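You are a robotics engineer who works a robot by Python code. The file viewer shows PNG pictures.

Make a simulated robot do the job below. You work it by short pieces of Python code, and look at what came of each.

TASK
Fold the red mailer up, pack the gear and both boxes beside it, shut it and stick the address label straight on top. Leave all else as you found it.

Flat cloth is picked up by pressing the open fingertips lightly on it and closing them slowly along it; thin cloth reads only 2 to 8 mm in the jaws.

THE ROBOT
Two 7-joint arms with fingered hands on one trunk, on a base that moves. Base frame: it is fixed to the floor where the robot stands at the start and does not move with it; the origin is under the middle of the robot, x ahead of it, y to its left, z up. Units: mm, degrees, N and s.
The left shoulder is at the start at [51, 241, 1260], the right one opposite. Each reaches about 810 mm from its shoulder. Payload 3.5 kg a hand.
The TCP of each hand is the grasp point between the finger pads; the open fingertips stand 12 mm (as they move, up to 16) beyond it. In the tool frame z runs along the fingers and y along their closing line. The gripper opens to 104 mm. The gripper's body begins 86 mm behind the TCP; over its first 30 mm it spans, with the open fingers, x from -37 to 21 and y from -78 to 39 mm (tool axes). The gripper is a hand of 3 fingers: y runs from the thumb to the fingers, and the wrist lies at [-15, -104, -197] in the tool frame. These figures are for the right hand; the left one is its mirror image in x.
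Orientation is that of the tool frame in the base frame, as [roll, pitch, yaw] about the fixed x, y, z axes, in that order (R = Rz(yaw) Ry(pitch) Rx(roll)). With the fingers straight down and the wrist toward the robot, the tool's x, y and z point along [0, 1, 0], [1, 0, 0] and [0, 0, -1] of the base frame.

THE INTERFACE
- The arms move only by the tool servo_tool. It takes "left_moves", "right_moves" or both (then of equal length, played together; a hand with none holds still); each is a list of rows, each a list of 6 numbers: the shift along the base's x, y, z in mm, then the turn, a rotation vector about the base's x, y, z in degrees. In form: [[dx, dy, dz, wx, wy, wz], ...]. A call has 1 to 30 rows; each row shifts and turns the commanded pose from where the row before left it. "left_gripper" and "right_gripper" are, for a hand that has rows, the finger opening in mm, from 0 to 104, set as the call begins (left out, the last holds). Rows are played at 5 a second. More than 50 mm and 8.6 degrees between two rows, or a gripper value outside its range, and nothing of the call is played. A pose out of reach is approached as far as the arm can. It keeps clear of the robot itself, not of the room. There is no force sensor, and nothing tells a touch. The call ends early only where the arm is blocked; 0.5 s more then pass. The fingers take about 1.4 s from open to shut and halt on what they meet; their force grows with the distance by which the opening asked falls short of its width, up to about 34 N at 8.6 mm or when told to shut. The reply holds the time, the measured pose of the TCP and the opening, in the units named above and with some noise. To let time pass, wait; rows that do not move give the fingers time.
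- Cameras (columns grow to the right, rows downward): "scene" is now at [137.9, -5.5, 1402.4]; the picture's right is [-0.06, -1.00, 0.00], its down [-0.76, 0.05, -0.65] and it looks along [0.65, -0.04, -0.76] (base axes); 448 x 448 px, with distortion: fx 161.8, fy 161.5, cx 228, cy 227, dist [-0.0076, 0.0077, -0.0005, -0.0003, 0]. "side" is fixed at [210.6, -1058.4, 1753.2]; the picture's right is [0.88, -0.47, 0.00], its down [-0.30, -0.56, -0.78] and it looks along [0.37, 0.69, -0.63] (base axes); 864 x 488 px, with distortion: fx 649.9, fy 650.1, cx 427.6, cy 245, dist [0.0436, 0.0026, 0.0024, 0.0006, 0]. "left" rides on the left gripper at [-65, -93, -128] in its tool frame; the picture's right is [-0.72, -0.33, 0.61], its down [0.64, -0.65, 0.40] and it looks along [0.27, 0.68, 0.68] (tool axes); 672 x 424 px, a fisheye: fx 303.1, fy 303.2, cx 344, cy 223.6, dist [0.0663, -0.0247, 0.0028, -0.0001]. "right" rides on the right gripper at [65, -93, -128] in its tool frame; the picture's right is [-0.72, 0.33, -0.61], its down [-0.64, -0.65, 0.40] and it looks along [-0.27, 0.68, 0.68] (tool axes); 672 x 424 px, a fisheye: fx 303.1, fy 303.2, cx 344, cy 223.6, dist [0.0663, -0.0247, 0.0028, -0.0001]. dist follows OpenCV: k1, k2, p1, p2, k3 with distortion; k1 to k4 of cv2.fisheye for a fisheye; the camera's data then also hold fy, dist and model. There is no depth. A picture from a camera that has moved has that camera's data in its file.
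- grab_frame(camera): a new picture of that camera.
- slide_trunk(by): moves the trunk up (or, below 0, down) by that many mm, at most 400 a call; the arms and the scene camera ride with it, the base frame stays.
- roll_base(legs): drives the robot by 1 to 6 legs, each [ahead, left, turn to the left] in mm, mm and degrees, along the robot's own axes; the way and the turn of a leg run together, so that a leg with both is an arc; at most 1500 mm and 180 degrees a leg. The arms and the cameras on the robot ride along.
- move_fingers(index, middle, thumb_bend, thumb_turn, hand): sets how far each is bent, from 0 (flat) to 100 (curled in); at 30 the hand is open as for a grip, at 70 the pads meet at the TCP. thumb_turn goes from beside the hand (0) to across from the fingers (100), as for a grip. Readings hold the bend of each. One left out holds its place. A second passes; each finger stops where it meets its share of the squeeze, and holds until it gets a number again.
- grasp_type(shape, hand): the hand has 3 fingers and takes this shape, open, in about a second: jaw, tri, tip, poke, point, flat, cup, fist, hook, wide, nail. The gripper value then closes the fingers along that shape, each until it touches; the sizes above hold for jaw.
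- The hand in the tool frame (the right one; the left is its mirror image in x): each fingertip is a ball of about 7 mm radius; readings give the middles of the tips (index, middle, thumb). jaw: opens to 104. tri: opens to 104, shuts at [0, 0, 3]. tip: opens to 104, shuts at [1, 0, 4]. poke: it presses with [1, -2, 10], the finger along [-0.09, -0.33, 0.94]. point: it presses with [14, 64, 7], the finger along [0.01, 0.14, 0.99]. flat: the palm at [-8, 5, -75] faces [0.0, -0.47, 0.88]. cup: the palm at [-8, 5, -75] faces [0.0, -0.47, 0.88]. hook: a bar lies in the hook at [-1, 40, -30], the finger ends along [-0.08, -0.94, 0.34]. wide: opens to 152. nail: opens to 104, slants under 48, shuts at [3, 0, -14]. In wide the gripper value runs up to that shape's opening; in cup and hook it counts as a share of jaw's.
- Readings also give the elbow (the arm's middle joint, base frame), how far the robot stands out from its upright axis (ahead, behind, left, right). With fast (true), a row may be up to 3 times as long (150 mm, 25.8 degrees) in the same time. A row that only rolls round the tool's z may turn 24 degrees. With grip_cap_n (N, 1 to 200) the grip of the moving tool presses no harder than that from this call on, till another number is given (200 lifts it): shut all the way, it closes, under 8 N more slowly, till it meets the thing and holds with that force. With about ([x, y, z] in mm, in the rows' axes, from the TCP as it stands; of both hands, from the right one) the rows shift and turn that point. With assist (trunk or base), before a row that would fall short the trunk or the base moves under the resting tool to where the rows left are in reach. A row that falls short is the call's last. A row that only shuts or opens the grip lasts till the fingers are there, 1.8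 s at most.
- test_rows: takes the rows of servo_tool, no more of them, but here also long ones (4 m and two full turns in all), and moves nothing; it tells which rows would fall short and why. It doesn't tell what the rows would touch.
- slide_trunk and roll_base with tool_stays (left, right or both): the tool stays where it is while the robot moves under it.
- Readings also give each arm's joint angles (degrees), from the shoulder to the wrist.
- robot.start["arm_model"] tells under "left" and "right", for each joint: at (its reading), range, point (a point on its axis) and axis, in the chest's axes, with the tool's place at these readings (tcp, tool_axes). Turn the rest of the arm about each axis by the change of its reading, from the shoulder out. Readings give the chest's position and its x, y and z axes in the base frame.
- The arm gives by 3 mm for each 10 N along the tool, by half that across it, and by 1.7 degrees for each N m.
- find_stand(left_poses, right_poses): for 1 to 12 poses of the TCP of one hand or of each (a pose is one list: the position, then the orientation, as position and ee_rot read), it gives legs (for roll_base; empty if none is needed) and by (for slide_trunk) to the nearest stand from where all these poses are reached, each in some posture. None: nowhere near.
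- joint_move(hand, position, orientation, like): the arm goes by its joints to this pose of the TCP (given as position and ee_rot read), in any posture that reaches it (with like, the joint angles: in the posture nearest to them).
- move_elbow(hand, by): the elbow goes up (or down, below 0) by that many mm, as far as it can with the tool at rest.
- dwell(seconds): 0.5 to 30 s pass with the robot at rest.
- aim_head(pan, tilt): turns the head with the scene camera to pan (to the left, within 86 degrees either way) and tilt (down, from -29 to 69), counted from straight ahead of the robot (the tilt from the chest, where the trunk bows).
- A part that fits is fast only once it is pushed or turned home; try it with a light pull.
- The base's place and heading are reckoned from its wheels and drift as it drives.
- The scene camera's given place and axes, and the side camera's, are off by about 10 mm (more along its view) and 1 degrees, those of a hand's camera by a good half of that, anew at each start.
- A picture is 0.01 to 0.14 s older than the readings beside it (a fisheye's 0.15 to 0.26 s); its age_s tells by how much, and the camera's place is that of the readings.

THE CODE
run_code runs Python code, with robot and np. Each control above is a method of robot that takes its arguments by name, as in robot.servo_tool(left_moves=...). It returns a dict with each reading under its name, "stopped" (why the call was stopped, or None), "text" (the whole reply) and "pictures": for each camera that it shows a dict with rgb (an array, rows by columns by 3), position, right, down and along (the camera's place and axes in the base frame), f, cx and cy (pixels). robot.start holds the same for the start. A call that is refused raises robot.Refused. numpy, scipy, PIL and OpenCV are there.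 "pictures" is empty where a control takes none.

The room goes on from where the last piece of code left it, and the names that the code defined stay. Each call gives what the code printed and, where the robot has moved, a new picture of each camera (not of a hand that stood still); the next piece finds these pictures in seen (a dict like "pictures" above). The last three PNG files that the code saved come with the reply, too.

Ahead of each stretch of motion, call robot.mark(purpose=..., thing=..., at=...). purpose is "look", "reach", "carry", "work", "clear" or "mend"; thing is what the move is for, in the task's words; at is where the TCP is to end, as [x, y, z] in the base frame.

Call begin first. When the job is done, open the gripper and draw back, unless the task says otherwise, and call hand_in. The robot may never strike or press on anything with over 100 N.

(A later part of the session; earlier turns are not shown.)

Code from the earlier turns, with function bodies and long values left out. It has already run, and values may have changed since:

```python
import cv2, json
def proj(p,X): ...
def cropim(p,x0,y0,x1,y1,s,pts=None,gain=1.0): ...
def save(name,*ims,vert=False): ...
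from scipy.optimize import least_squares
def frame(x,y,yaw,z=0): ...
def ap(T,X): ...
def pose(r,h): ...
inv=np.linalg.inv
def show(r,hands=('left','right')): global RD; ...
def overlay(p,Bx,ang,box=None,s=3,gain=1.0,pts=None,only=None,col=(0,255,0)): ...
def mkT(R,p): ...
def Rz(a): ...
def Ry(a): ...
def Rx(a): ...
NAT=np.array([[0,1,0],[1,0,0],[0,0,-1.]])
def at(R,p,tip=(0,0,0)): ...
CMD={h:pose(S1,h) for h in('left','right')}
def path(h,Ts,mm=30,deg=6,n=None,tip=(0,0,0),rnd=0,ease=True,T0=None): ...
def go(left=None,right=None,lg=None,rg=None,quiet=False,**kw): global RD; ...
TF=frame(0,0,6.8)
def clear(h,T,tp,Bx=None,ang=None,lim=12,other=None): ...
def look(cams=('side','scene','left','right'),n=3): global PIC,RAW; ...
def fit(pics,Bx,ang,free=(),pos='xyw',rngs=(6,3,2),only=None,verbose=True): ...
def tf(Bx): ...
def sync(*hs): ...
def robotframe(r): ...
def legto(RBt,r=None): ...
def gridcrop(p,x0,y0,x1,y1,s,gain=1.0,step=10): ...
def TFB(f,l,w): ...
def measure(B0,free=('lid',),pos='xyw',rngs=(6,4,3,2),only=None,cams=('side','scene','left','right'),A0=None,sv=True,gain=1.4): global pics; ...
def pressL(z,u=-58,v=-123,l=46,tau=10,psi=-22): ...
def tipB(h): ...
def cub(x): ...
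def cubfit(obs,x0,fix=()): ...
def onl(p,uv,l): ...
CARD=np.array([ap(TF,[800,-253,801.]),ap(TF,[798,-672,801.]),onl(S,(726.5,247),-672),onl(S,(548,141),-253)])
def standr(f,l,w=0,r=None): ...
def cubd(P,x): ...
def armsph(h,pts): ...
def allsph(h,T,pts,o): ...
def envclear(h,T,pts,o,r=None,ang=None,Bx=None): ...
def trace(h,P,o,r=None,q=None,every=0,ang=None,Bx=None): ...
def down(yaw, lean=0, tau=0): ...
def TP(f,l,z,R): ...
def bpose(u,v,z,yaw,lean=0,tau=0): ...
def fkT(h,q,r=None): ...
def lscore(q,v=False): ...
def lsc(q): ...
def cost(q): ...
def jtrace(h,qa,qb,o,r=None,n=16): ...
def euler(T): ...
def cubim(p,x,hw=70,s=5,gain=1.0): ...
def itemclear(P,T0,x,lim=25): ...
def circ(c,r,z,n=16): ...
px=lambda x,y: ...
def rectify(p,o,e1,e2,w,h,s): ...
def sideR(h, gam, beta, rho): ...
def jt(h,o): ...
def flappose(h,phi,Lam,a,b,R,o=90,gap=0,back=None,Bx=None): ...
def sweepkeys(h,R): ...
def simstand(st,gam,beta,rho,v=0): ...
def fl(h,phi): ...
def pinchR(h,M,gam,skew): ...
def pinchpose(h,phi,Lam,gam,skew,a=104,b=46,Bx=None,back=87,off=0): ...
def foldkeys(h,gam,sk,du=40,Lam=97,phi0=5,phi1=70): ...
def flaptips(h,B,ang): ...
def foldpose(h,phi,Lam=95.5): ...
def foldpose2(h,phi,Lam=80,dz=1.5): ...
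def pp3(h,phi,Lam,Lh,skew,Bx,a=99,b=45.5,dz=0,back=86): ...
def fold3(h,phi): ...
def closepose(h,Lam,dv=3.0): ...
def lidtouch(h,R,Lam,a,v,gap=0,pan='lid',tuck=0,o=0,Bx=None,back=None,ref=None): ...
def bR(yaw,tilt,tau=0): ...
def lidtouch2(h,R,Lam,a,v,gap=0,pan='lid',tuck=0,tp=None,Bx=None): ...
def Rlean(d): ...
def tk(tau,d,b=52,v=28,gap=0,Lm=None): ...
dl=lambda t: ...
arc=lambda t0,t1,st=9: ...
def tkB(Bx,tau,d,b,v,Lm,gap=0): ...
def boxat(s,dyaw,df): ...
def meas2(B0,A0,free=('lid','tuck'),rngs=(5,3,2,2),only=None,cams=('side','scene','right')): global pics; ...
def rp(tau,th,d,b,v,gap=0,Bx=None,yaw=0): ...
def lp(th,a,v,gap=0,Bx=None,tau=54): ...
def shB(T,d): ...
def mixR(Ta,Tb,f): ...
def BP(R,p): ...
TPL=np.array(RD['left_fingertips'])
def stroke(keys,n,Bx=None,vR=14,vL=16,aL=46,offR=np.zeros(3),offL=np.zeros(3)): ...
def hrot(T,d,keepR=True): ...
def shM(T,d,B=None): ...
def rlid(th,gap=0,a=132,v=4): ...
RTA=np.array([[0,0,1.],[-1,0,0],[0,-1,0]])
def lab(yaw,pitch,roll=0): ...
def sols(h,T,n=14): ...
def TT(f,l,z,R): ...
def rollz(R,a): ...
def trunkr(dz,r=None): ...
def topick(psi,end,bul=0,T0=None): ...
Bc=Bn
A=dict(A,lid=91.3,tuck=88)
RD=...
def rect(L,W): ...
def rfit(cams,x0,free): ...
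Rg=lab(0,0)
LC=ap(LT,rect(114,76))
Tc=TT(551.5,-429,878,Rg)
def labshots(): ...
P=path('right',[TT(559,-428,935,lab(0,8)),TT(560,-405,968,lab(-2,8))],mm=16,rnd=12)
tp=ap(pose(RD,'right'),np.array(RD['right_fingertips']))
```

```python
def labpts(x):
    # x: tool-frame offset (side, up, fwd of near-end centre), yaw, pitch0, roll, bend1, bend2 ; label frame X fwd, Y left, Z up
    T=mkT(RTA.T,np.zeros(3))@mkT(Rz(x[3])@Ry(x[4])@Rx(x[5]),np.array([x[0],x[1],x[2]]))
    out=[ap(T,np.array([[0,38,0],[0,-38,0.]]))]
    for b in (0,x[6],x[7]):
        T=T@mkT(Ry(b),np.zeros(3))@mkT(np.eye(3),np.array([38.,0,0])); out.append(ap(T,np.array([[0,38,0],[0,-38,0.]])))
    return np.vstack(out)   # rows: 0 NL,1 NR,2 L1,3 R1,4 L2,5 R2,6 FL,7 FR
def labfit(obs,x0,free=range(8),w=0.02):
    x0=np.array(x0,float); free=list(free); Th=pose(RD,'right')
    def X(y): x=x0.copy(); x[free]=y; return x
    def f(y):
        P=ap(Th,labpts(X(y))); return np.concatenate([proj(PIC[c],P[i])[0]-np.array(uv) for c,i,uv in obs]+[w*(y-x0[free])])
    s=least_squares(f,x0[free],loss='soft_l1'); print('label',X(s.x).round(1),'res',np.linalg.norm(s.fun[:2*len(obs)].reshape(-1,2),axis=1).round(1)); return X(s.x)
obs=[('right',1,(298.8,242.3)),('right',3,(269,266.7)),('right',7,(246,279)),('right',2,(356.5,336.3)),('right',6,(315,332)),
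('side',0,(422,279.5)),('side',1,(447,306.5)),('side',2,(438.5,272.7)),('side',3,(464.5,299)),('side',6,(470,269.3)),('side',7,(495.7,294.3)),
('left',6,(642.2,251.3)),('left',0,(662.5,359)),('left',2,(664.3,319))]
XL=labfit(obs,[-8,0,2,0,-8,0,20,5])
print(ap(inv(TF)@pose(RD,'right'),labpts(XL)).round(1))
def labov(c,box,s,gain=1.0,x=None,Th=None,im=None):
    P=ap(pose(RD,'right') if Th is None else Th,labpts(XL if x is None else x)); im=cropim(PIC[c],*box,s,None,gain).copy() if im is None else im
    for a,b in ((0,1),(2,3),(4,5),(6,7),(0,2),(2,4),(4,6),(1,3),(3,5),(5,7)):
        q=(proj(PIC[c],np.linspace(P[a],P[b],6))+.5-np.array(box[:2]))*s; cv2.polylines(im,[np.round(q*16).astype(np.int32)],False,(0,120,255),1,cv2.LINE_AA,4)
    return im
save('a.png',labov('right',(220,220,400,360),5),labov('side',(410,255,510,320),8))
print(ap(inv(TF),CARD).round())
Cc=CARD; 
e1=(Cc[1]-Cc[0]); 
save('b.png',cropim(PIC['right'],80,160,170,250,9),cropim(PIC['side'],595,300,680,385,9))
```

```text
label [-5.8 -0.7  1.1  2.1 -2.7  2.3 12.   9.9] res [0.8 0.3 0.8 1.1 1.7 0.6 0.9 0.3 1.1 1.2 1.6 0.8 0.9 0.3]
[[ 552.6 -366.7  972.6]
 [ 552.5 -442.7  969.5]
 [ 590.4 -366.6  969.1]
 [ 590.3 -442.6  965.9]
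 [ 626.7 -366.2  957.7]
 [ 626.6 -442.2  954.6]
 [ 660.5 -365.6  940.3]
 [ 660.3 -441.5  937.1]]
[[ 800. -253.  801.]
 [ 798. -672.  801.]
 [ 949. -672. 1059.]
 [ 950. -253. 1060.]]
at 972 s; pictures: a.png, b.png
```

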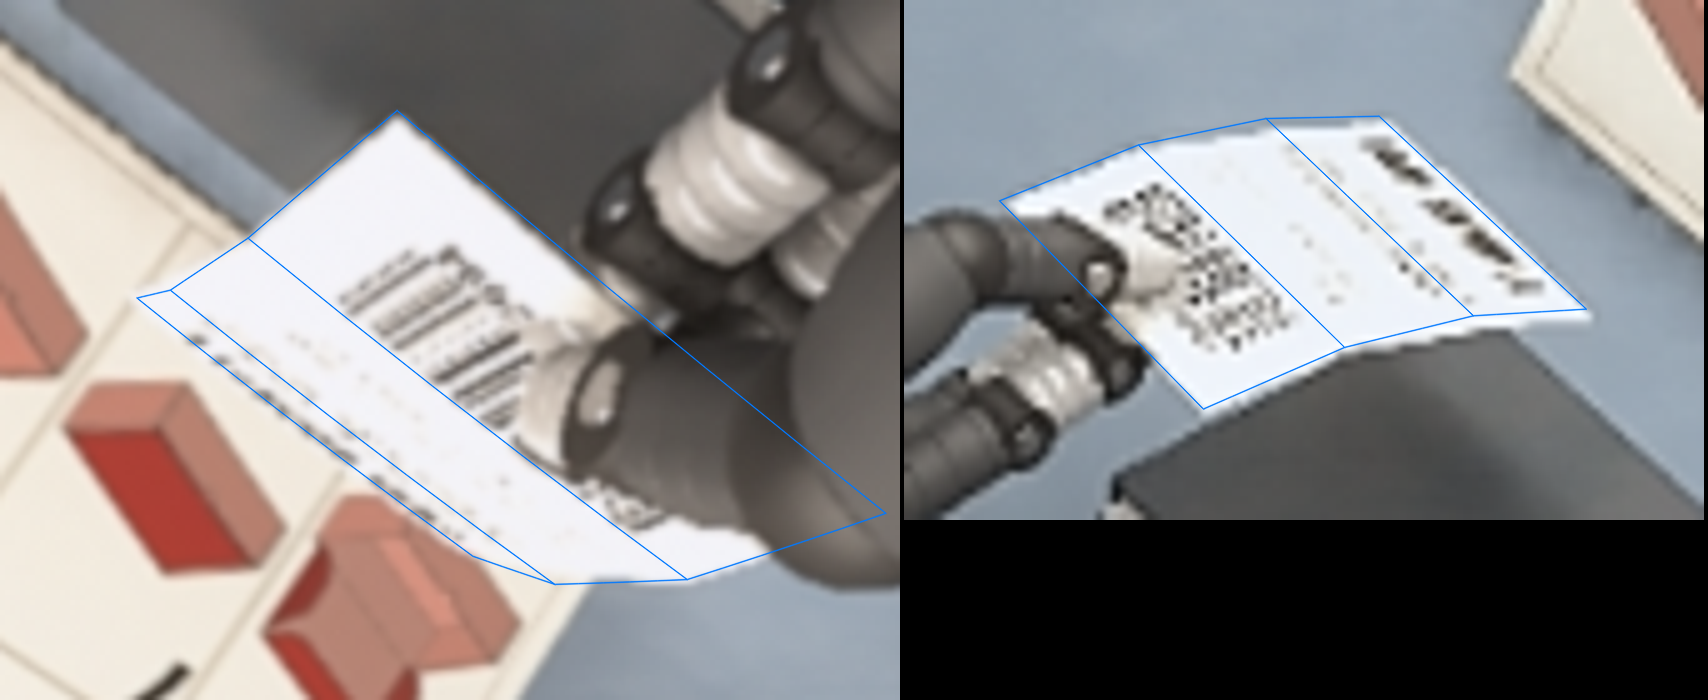

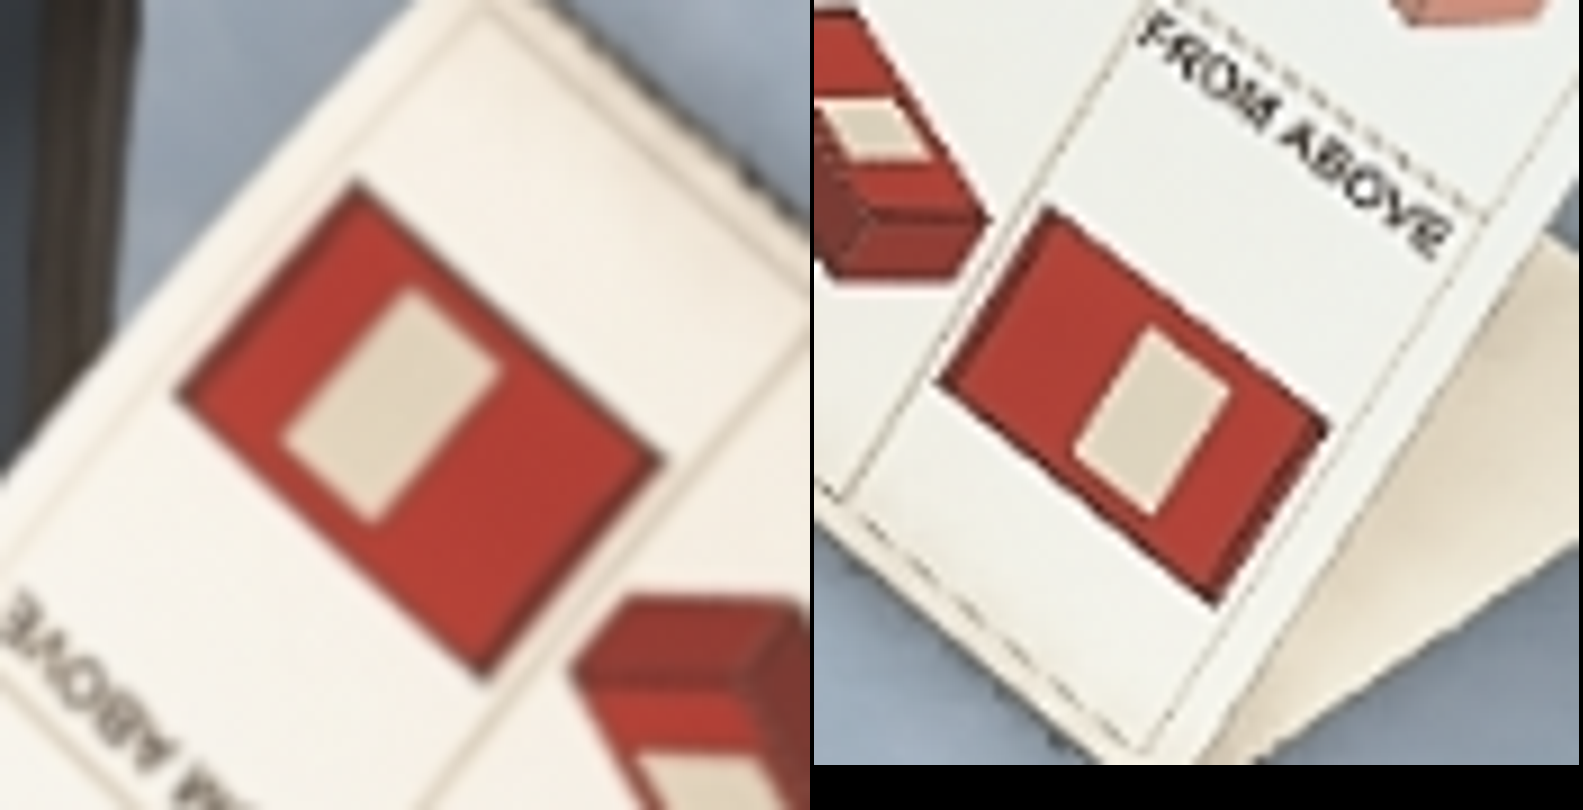

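```python
for src,lb in (([(1046,204),(1333,425),(1216,608),(934,381)],[(1151,325),(1229,389),(1152,517),(1073,451)]),([(485,686),(171,394),(355,177),(667,459)],[(373,527),(279,438),(411,286),(503,371)])):
    H=cv2.getPerspectiveTransform(np.float32(src),np.float32([(80,128),(80,-128),(-80,-128),(-80,128)])); q_=cv2.perspectiveTransform(np.float32([lb]),H)[0]; print(q_.round(1).tolist(),q_.mean(0).round(1))
tpP=np.array(RD['right_fingertips'])
for p in (10,15,20,25,30):
    out=[]
    for tps in (tpP,jt('right',12)):
        for hgt in range(10,45):
            T=Bc@at(lab(0,p),np.array([-43,-19,73.+hgt]),(0,-2,3.5)); c=clear('right',T,tps,Bc,A,lim=2)
            if not c: out.append(hgt); break
    print(p,out)
for st in ((73,200,0.6),(80,250,0.6),(80,280,0.6),(90,280,-8)):
    rb=standr(*st); M_=robotframe(rb)@inv(robotframe(RD)); Tb=M_@CMD['right']; Tl=M_@CMD['left']
    Tq=Bc@at(lab(-2,22),np.array([-43,-19,96]),(0,-2,3.5)); Tq0=Bc@at(lab(-2,10),np.array([-41,-19,125]),(0,-2,3.5))
    print(st,ap(inv(TF),Tb[:3,3]).round(),ap(inv(TF),Tl[:3,3]).round())
    trace('right',path('right',[Tq0,Tq],T0=Tb),0,r=rb)
    Rl=Bc[:3,:3]@Rx(-38)@Rz(50)@NAT; Tlp=lidtouch2('left',Rl,181.3,40,-19,tp=TPL)[0]
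    trace('left',path('left',[shB(Tlp,(0,10,30)),Tlp],T0=Tl),0,r=rb)
```

```text
[[56.0, 16.700000762939453], [54.0, -54.0], [-56.900001525878906, -56.70000076293945], [-55.29999923706055, 15.5]] [ -0.5 -19.6]
[[58.0, 17.200000762939453], [57.20000076293945, -60.5], [-55.400001525878906, -58.20000076293945], [-54.79999923706055, 18.0]] [  1.3 -20.9]
10 [35, 44]
15 [31, 40]
20 [27, 36]
25 [23, 32]
30 [20, 29]
(73, 200, 0.6) [641. -70. 968.] [677. 276. 946.]
right 13 ikerr 0.0 margin [ 59.  22.  27.  19. 110.  24.  85.] |q6|min 64.0 maxstep 6.0 q [  94.    1. -104.   93.   54.  -86.  -70.] {'table': (71, 'middle1', 12), 'box': (-2, 'middle2', 'front', 12)}
left 5 ikerr 0.0 margin [ 96.  33.  89.  65. 106.  32.  79.] |q6|min 80.0 maxstep 5.0 q [ 71.  10. -58.  70.  48. -80.  93.] {'table': (71, 'middle3', 4), 'box': (-4, 'middle3', 'lid', 4)}
(80, 250, 0.6) [648. -20. 968.] [684. 326. 946.]
right 12 ikerr 0.0 margin [ 59.  31.  27.  18. 111.  23.  85.] |q6|min 64.0 maxstep 6.0 q [  95.   10. -105.  103.   53.  -86.  -68.] {'table': (71, 'middle1', 11), 'box': (-2, 'middle2', 'front', 11)}
left 6 ikerr 0.0 margin [ 96.  26.  87.  63. 106.  32.  76.] |q6|min 79.0 maxstep 5.0 q [ 73.   3. -60.  65.  46. -79.  96.] {'table': (71, 'middle3', 5), 'box': (-4, 'middle3', 'lid', 5)}
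(80, 280, 0.6) [648.  10. 968.] [684. 356. 946.]
right 11 ikerr 0.0 margin [ 59.  37.  27.  18. 112.  24.  85.] |q6|min 64.0 maxstep 6.0 q [  96.   15. -107.  108.   52.  -85.  -68.] {'table': (71, 'middle1', 10), 'box': (-2, 'middle2', 'front', 10)}
left 7 ikerr 0.0 margin [ 94.  20.  86.  58. 105.  33.  75.] |q6|min 78.0 maxstep 5.0 q [ 74.  -3. -61.  60.  45. -78.  97.] {'table': (71, 'middle3', 6), 'box': (-4, 'middle3', 'lid', 6)}
(90, 280, -8) [611. -72. 968.] [699. 265. 946.]
right 13 ikerr 0.0 margin [ 59.  27.  27.  18. 111.  27.  85.] |q6|min 64.0 maxstep 6.0 q [  95.    5. -105.  101.   53.  -83.  -73.] {'table': (71, 'middle1', 12), 'box': (-2, 'middle2', 'front', 12)}
left 5 ikerr 0.0 margin [ 99.  35.  89.  62. 107.  28.  67.] |q6|min 83.0 maxstep 6.0 q [ 69.  12. -58.  78.  43. -84. 105.] {'table': (71, 'middle3', 4), 'box': (-4, 'middle3', 'lid', 4)}
at 972 s; pictures: none, as the robot has not moved
```

```python
leg=legto(TF@frame(80,245,0.6)); print(leg)
robot.mark(purpose='carry',thing='address label',at=[float(x) for x in ap(Bc,np.array([-43,-20,97.]))])
r=robot.roll_base(legs=[leg]); RD=r; show(r); sync('left','right'); print(tf(robotframe(RD)))
Bn,an=measure(Bc,free=(),rngs=(5,3,2,2),sv=False)
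for c in ('side','scene','left','right'):
    try:
        B_,_=fit([PIC[c]],Bn,A,free=(),pos='xyw',rngs=(3,2,2),verbose=False); print(c,tf(B_))
    except Exception as e: print(c,e)
save('a.png',overlay(PIC['side'],Bn,an,s=4),overlay(PIC['scene'],Bn,an,s=5.5,gain=1.4))
save('b.png',overlay(PIC['left'],Bn,an,box=(150,60,672,424),s=1.8,gain=1.5),labov('right',(220,220,400,360),4))
```

```text
[91.12821516826293, 378.6911085137171, 0.06888461371407517]
t 974.3 stopped None base [50.0, 247.7, 8.1] chest [103.0, 257.4, 1173.2]
  left [638.9, 401.4, 945.6] [-137.7, 29.4, 148.4] open 0.0 jaw bend [70.0, 72.0, 72.0, 100.0] q [68.8, 22.9, -47.4, 80.2, 60.6, -81.5, 89.2] elb [328.9, 632.0, 1042.7]
  right [649.0, 54.1, 967.2] [-98.1, -0.2, -84.1] open 0.0 jaw bend [70.0, 71.0, 70.0, 100.0] q [111.9, 57.9, -120.4, 125.1, 35.7, -61.5, -90.2] elb [369.4, -189.9, 1196.3]
sync left [ 39.5 389.2  -0.2] 1.25
sync right [ 45.  389.9  -0.8] 1.12
(array([ 79., 240.,   0.]), array([0.  , 0.  , 1.53]))
fit {'x': np.float64(-0.6), 'y': np.float64(-0.7), 'w': np.float64(0.2)} sd [0.2 0.2 0.2] n [311, 470, 115, 84] med 0.63 {'back': 90, 'lid': 91.3, 'ebL': 90, 'ebR': 90, 'front': 86.5, 'efL': 90, 'efR': 90, 'outL': 90, 'topL': 86, 'inL': 94, 'outR': 90, 'topR': 86, 'inR': 94, 'dustL': 88, 'dustR': 87, 'tuck': 88}
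(array([646.6, 226.9, 803.2]), array([ 0.  ,  0.  , -9.44]))
side (array([647.6, 227.9, 803.2]), array([  0.  ,   0.  , -10.19]))
scene (array([643.5, 226.9, 803.2]), array([ 0.  ,  0.  , -9.61]))
left (array([648. , 226.7, 803.2]), array([ 0.  ,  0.  , -9.49]))
right (array([647.2, 232.6, 803.2]), array([ 0.  ,  0.  , -9.14]))
at 974 s; pictures: scene, right, left, side, a.png, b.png
```

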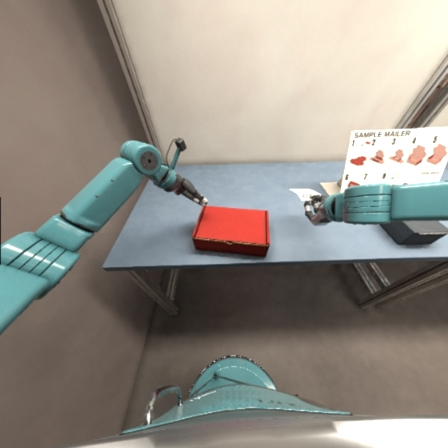

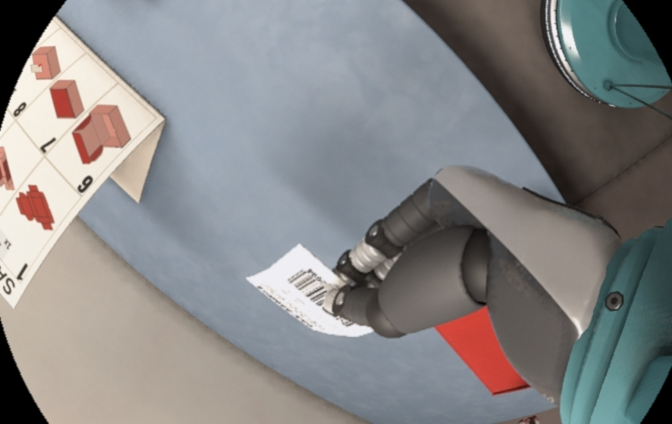

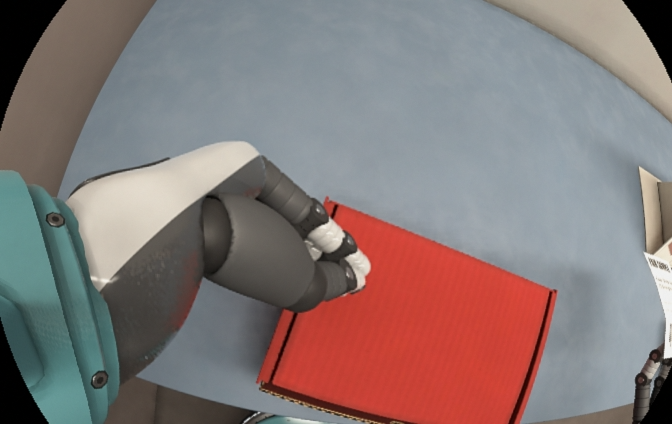

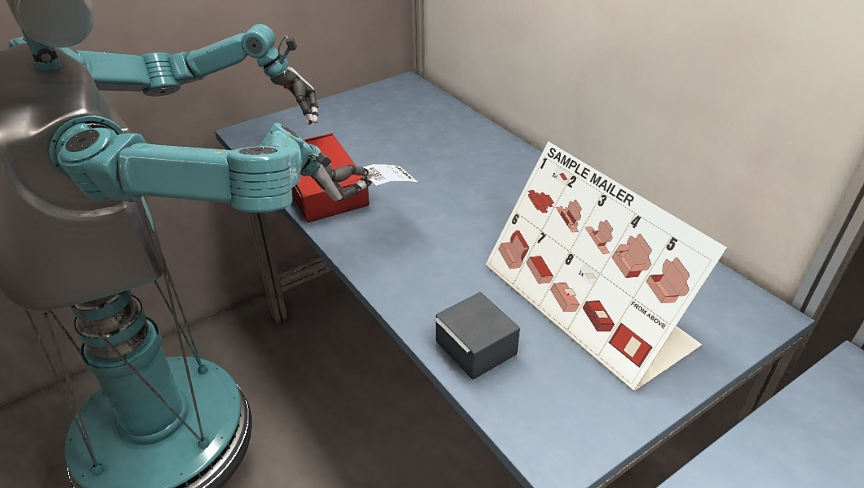

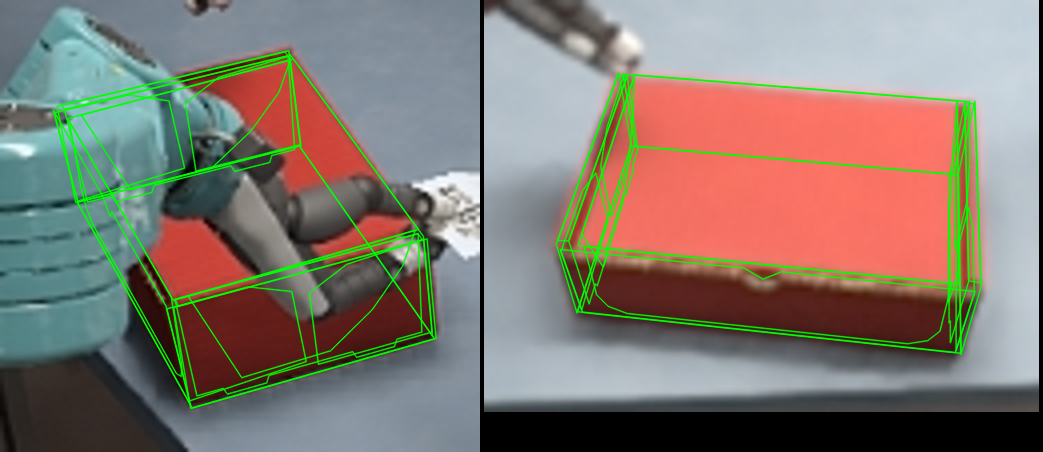

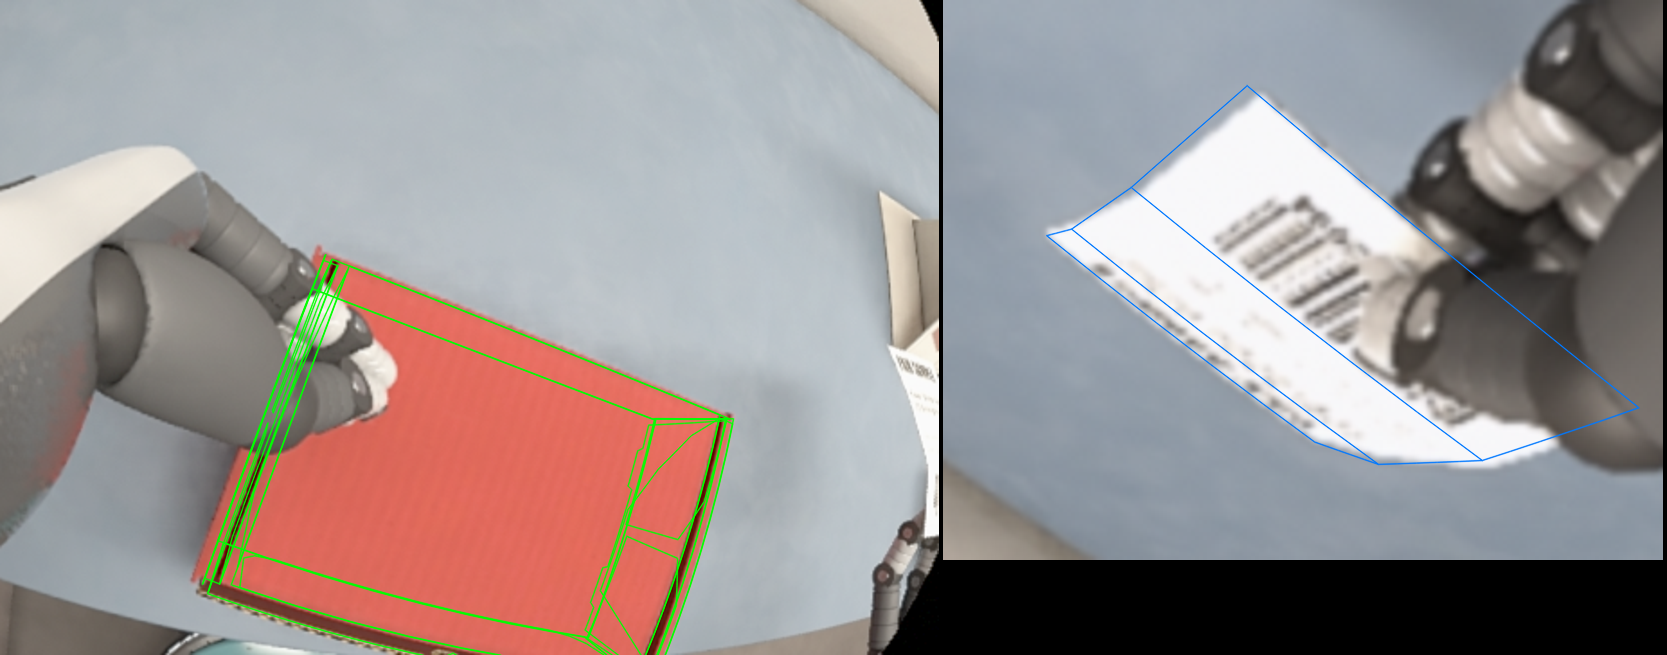

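```python
Bc=TFB(647,227.5,-9.6); Bi=inv(Bc)
def LF(x): return mkT(RTA.T,np.zeros(3))@mkT(Rz(x[3])@Ry(x[4])@Rx(x[5]),np.array(x[:3],float))   # label near-end frame in the tool frame
def hand4(p0,far,x=None,b1=None,b2=None,yaw=0):
    x=np.array(XL if x is None else x,float)
    if b1 is not None: x[6]=b1; x[7]=b2
    R=Bc[:3,:3]@Rz(yaw)@Ry(p0)@LF(x)[:3,:3].T
    return at(R,ap(Bc,np.array(far,float)),labpts(x)[6:].mean(0))
Th=hand4(11,(57,-20,75+15)); print(ap(Bi,Th[:3,3]).round(1),ap(Bi@Th,labpts(XL)).round(1))
P=path('right',[shB(Th,(0,-70,22)),Th],mm=32,deg=6,rnd=30)
trace('right',P,0); print([round(ap(Bi@T,labpts(XL))[:,2].min()) for T in P],[clear('right',T,tpP,Bc,A,lim=15,other=(CMD['left'],TPL)) for T in P])
robot.mark(purpose='carry',thing='address label',at=[float(x) for x in Th[:3,3]])
r=go(right=P)
look(n=4)
def both(c,box,s,gain=1.0):
    im=overlay(PIC[c],Bc,A,box=box,s=s,gain=gain,only=('lid','topL','topR','front'),pts=ap(Bc,rect(114,76)+[0,-20,74])); return labov(c,box,s,im=im)
save('a.png',both('left',(330,210,580,424),4),both('right',(150,170,440,400),3))
save('b.png',both('side',(270,120,380,225),7),both('scene',(185,180,280,260),8,1.2))
```

```text
[-41.7 -19.6 130.3] [[-47.1  18.  132.8]
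 [-47.1 -58.  132.8]
 [ -9.8  18.  125.6]
 [ -9.8 -58.  125.6]
 [ 25.1  18.  110.7]
 [ 25.1 -58.  110.7]
 [ 57.   18.   90. ]
 [ 57.  -58.   90. ]]
right 9 ikerr 0.0 margin [ 59.  29.  27.  17. 113.  24.  85.] |q6|min 65.0 maxstep 7.0 q [ 101.    6. -109.  105.   51.  -91.  -64.] {'box': (23, 'middle1', 'front', 8)}
[130, 126, 123, 119, 116, 112, 104, 95, 90] [{}, {}, {}, {}, {}, {}, {}, {}, {}]
t 977.1 stopped None base [50.0, 248.1, 8.1] chest [102.3, 255.9, 1174.4]
  right [572.7, 285.1, 934.5] [-103.6, -2.6, -94.1] open 0.0 jaw bend [70.0, 71.0, 70.0, 100.0] q [99.6, 6.5, -108.0, 104.9, 50.6, -91.2, -64.2] elb [456.8, 58.9, 1165.8]
  err left [0.  0.1 0.2] [0. 0. 0.]
  err right [-0.2  0.2  1. ] [0.2 0.  0.3]
at 977 s; pictures: scene, right, side, a.png, b.png
```

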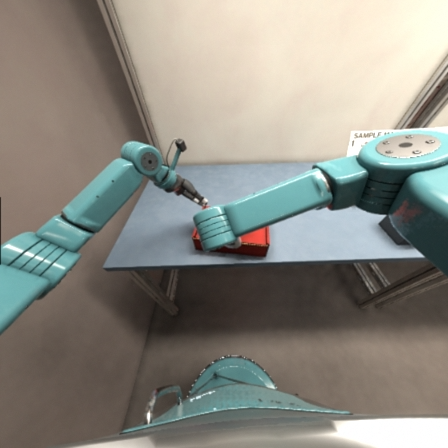

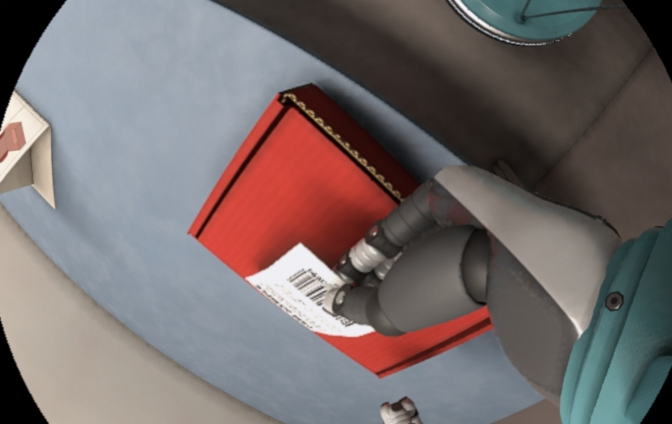

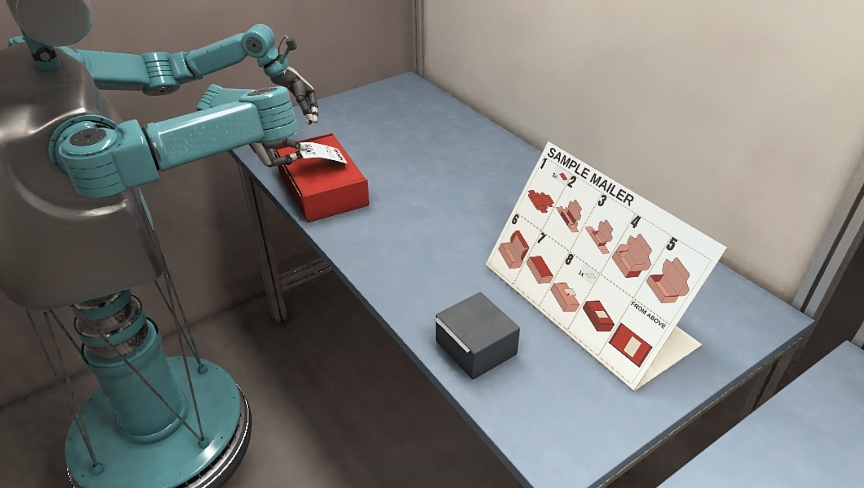

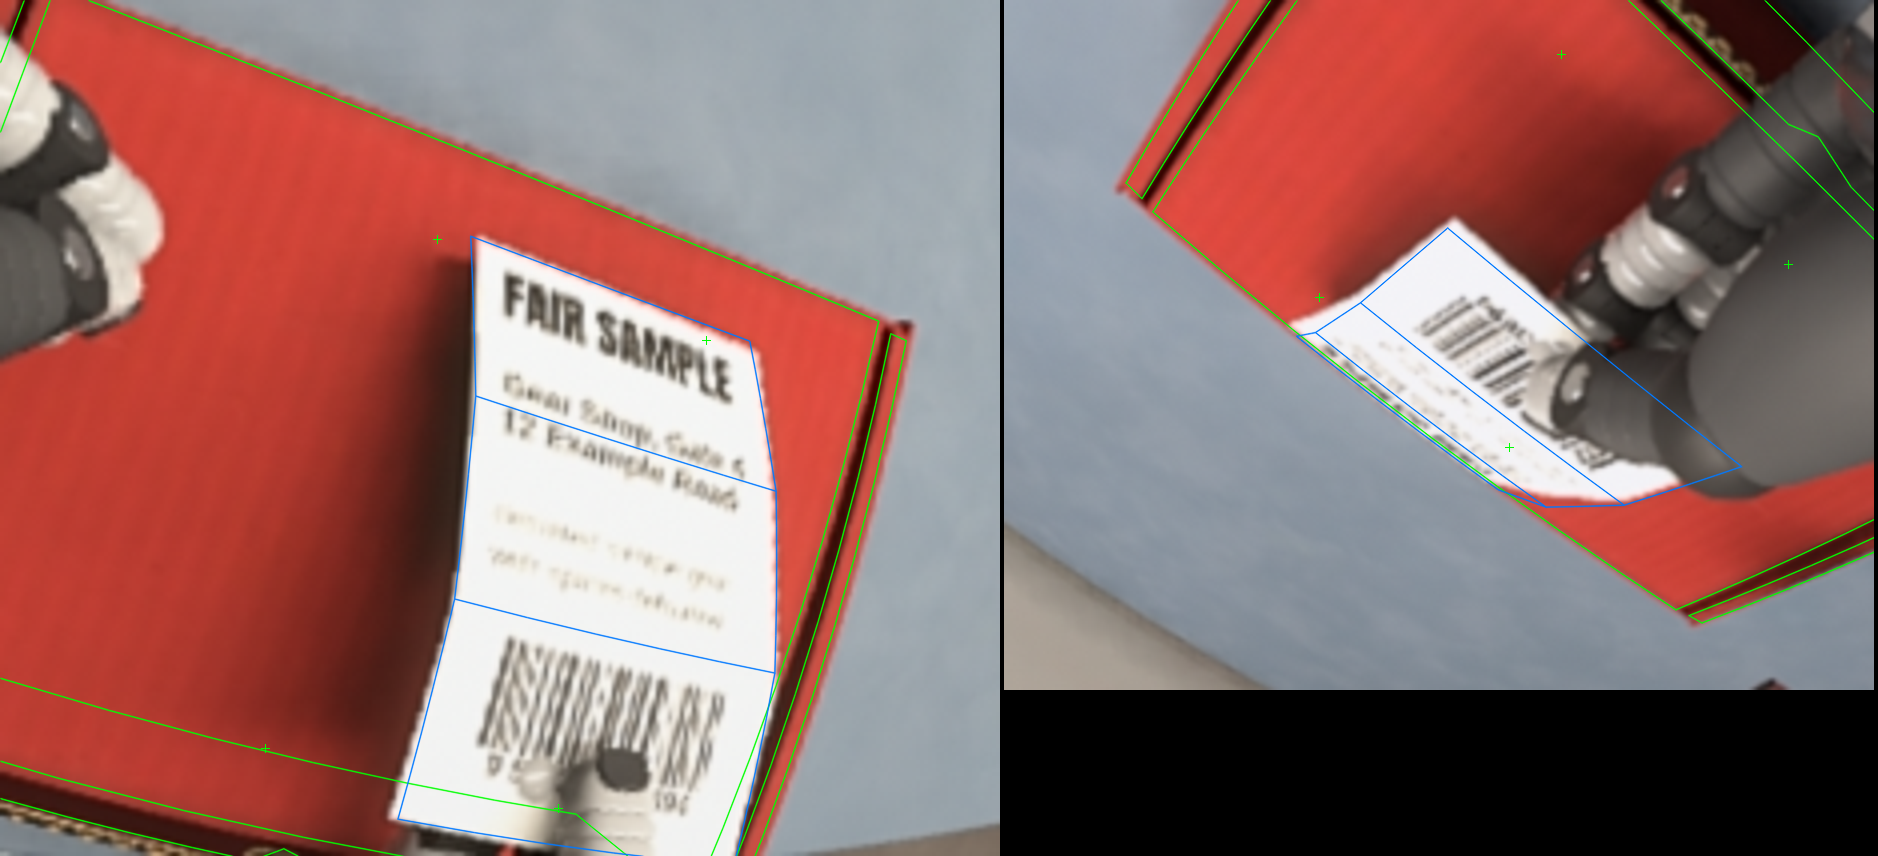

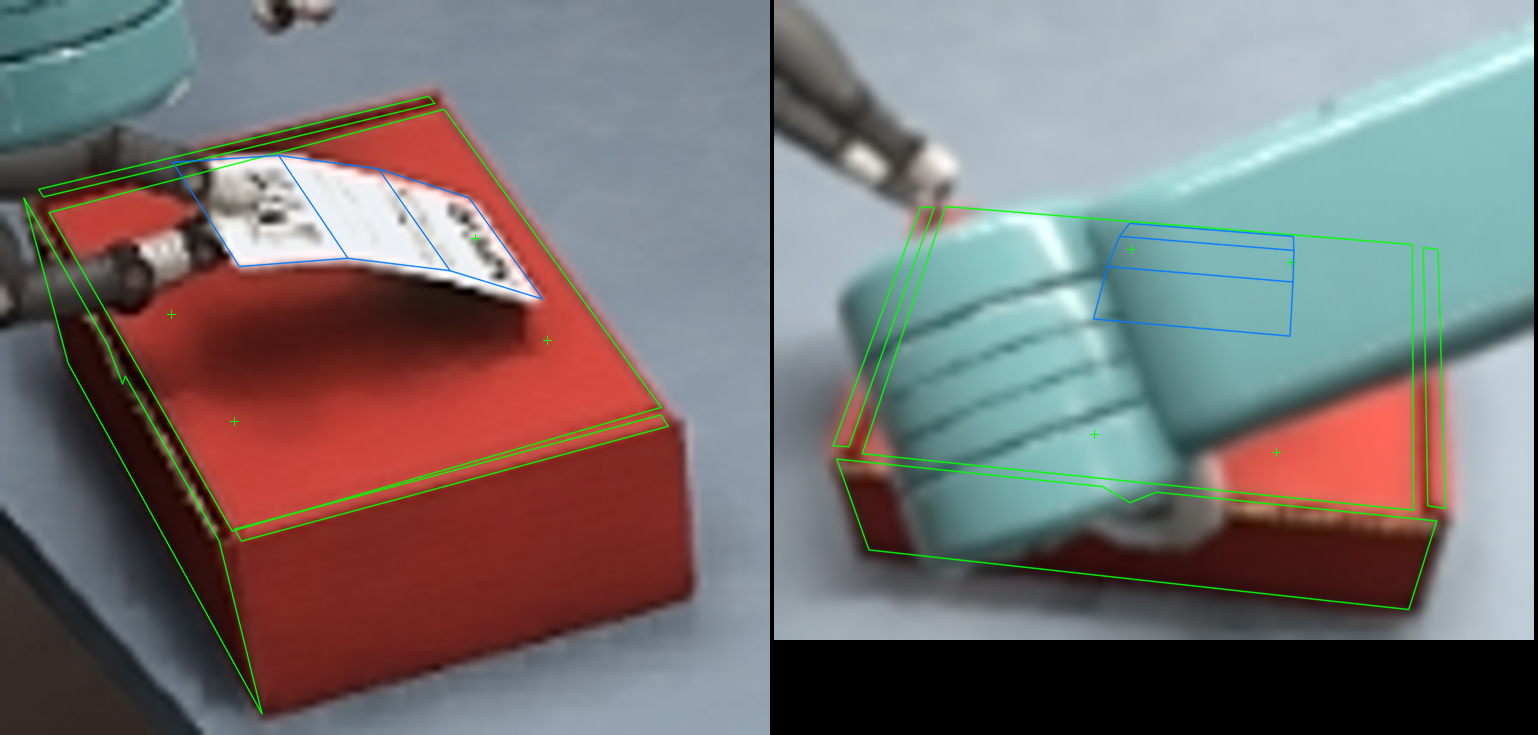

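```python
obs=[('left',6,(448.5,268)),('left',7,(519.5,297.2)),('left',0,(426.8,413.8)),('left',2,(443.8,359)),('left',3,(524.8,378.3)),
('right',1,(299.5,241.2)),('right',7,(244.2,277.8)),('right',3,(268.5,266.8)),('right',2,(354.8,336.8)),
('side',1,(303.5,157.6)),('side',7,(347.1,162.8)),('side',6,(336.4,147.8))]
def rep(x,B=None):
    Q=ap(inv(Bc if B is None else B)@pose(RD,'right'),labpts(x)); print('far mid',Q[6:].mean(0).round(1),'near mid',Q[:2].mean(0).round(1),'yaw',np.degrees(np.arctan2(-(Q[6]-Q[7])[0],(Q[6]-Q[7])[1])).round(1),'dz L-R',(Q[6]-Q[7])[2].round(1))
X1=labfit(obs,XL); rep(X1)
for cs in (('left',),('right',),('left','right'),('left','side')):
    B_,_=fit([PIC[c] for c in cs],Bc,A,free=(),pos='xyw',rngs=(3,2,1.5),verbose=False,only=('lid','topL','topR','back','front','outR','outL')); print(cs,tf(B_))
    x_=labfit([o for o in obs if o[0] in cs],X1,w=0.15); rep(x_,B_)
```

```text
label [-6.2 -0.9 -1.1  0.8 -5.1  2.2 16.9  4.8] res [1.7 0.9 1.2 0.3 1.9 0.3 1.1 1.1 0.7 0.9 0.2 0.8]
far mid [ 56.5 -22.   90.7] near mid [-48.2 -20.2 131.7] yaw -0.9 dz L-R -0.3
('left',) (array([647.5, 225.2, 803.2]), array([ 0.  ,  0.  , -9.57]))
label [-6.4  0.7  1.5  1.  -5.9  1.5 18.   5.9] res [0.5 1.3 0.3 0.2 1.1]
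far mid [ 55.6 -17.9  92.8] near mid [-48.7 -16.3 134.2] yaw -0.6 dz L-R -1.1
('right',) (array([647.7, 225.9, 803.2]), array([ 0.  ,  0.  , -9.33]))
label [-7.6 -1.3  0.4  0.4 -3.7  2.8 15.7  4.1] res [0.3 0.2 0.4 0.1]
far mid [ 54.4 -21.6  91.7] near mid [-50.3 -18.8 133.5] yaw -1.6 dz L-R 0.3
('left', 'right') (array([647.6, 225.8, 803.2]), array([ 0.  ,  0.  , -9.49]))
label [-6.2 -0.9 -1.3  0.7 -5.2  2.1 17.2  4.5] res [1.8 0.8 1.3 0.2 1.9 0.3 0.9 1.1 0.9]
far mid [ 55.5 -20.6  90.5] near mid [-49.2 -18.5 131.5] yaw -1.0 dz L-R -0.5
('left', 'side') (array([647.5, 225.3, 803.2]), array([ 0.  ,  0.  , -9.58]))
label [-6.2 -0.1  0.2  1.2 -6.2  1.4 18.3  5.6] res [0.9 1.3 0.7 0.1 0.8 0.4 0.9 0.3]
far mid [ 55.7 -18.7  91.8] near mid [-48.7 -17.3 132.9] yaw -0.4 dz L-R -1.3
at 977 s; pictures: none, as the robot has not moved
```

```python
Bc=TFB(647.5,226.3,-9.55); Bi=inv(Bc)
XL=np.array([-6.3,-0.6,-0.4,0.85,-5.3,1.9,17.2,4.7]); rep(XL)
far=(57.5,-20,74.5)
K=[hand4(10,(57.5,-20,82)),hand4(12,far),hand4(16,far,b1=9,b2=-3),hand4(20,far,b1=1,b2=-9),hand4(24,far,b1=-7,b2=-12),hand4(26,far,b1=-12,b2=-13)]
for T in K: print(ap(Bi,T[:3,3]).round(1),clear('right',T,tpP,Bc,A,lim=12))
P=path('right',K[:2],mm=7,deg=3,ease=False)+path('right',K[2:],mm=5,deg=3,T0=K[1])
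trace('right',P,0)
robot.mark(purpose='carry',thing='address label',at=[float(x) for x in P[-1][:3,3]])
r=go(right=P)
look(n=4); XL[6:]=[-12,-13]
save('a.png',both('left',(330,210,580,424),4),both('right',(150,170,440,400),3))
save('b.png',both('side',(270,120,380,225),7),cropim(PIC['left'],380,230,560,424,4))
```

```text
far mid [ 55.9 -20.6  91.4] near mid [-48.8 -18.7 132.4] yaw -0.8 dz L-R -0.7
[-39.8 -19.5 124.8] {}
[-38.2 -19.5 120.6] {}
[-42.7 -19.5 113.3] {}
[-45.  -19.5 106.7] {}
[-45.7 -19.5 101.6] {'front': (10, 'middle2')}
[-45.9 -19.5  98.1] {'front': (8, 'middle2'), 'lid': (10, 'middle2'), 'tuck': (11, 'middle2')}
right 9 ikerr 0.0 margin [71. 31. 39. 39. 99. 26. 94.] |q6|min 84.0 maxstep 2.0 q [  97.   10. -102.   98.   65.  -84.  -78.] {'table': (79, 'middle2', 8), 'box': (4, 'middle2', 'front', 8)}
t 979.3 stopped None base [50.0, 248.1, 8.1] chest [103.2, 256.9, 1171.6]
  right [570.8, 283.8, 902.3] [-121.0, -2.1, -92.6] open 0.0 jaw bend [70.0, 71.0, 70.0, 100.0] q [98.2, 10.3, -103.4, 98.4, 65.9, -83.1, -77.1] elb [460.8, 38.4, 1157.3]
  err left [0.  0.3 0.5] [0. 0. 0.]
  err right [ 1.5 -0.3  1. ] [ 0.  -0.3  0.1]
at 979 s; pictures: scene, right, side, a.png, b.png
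```

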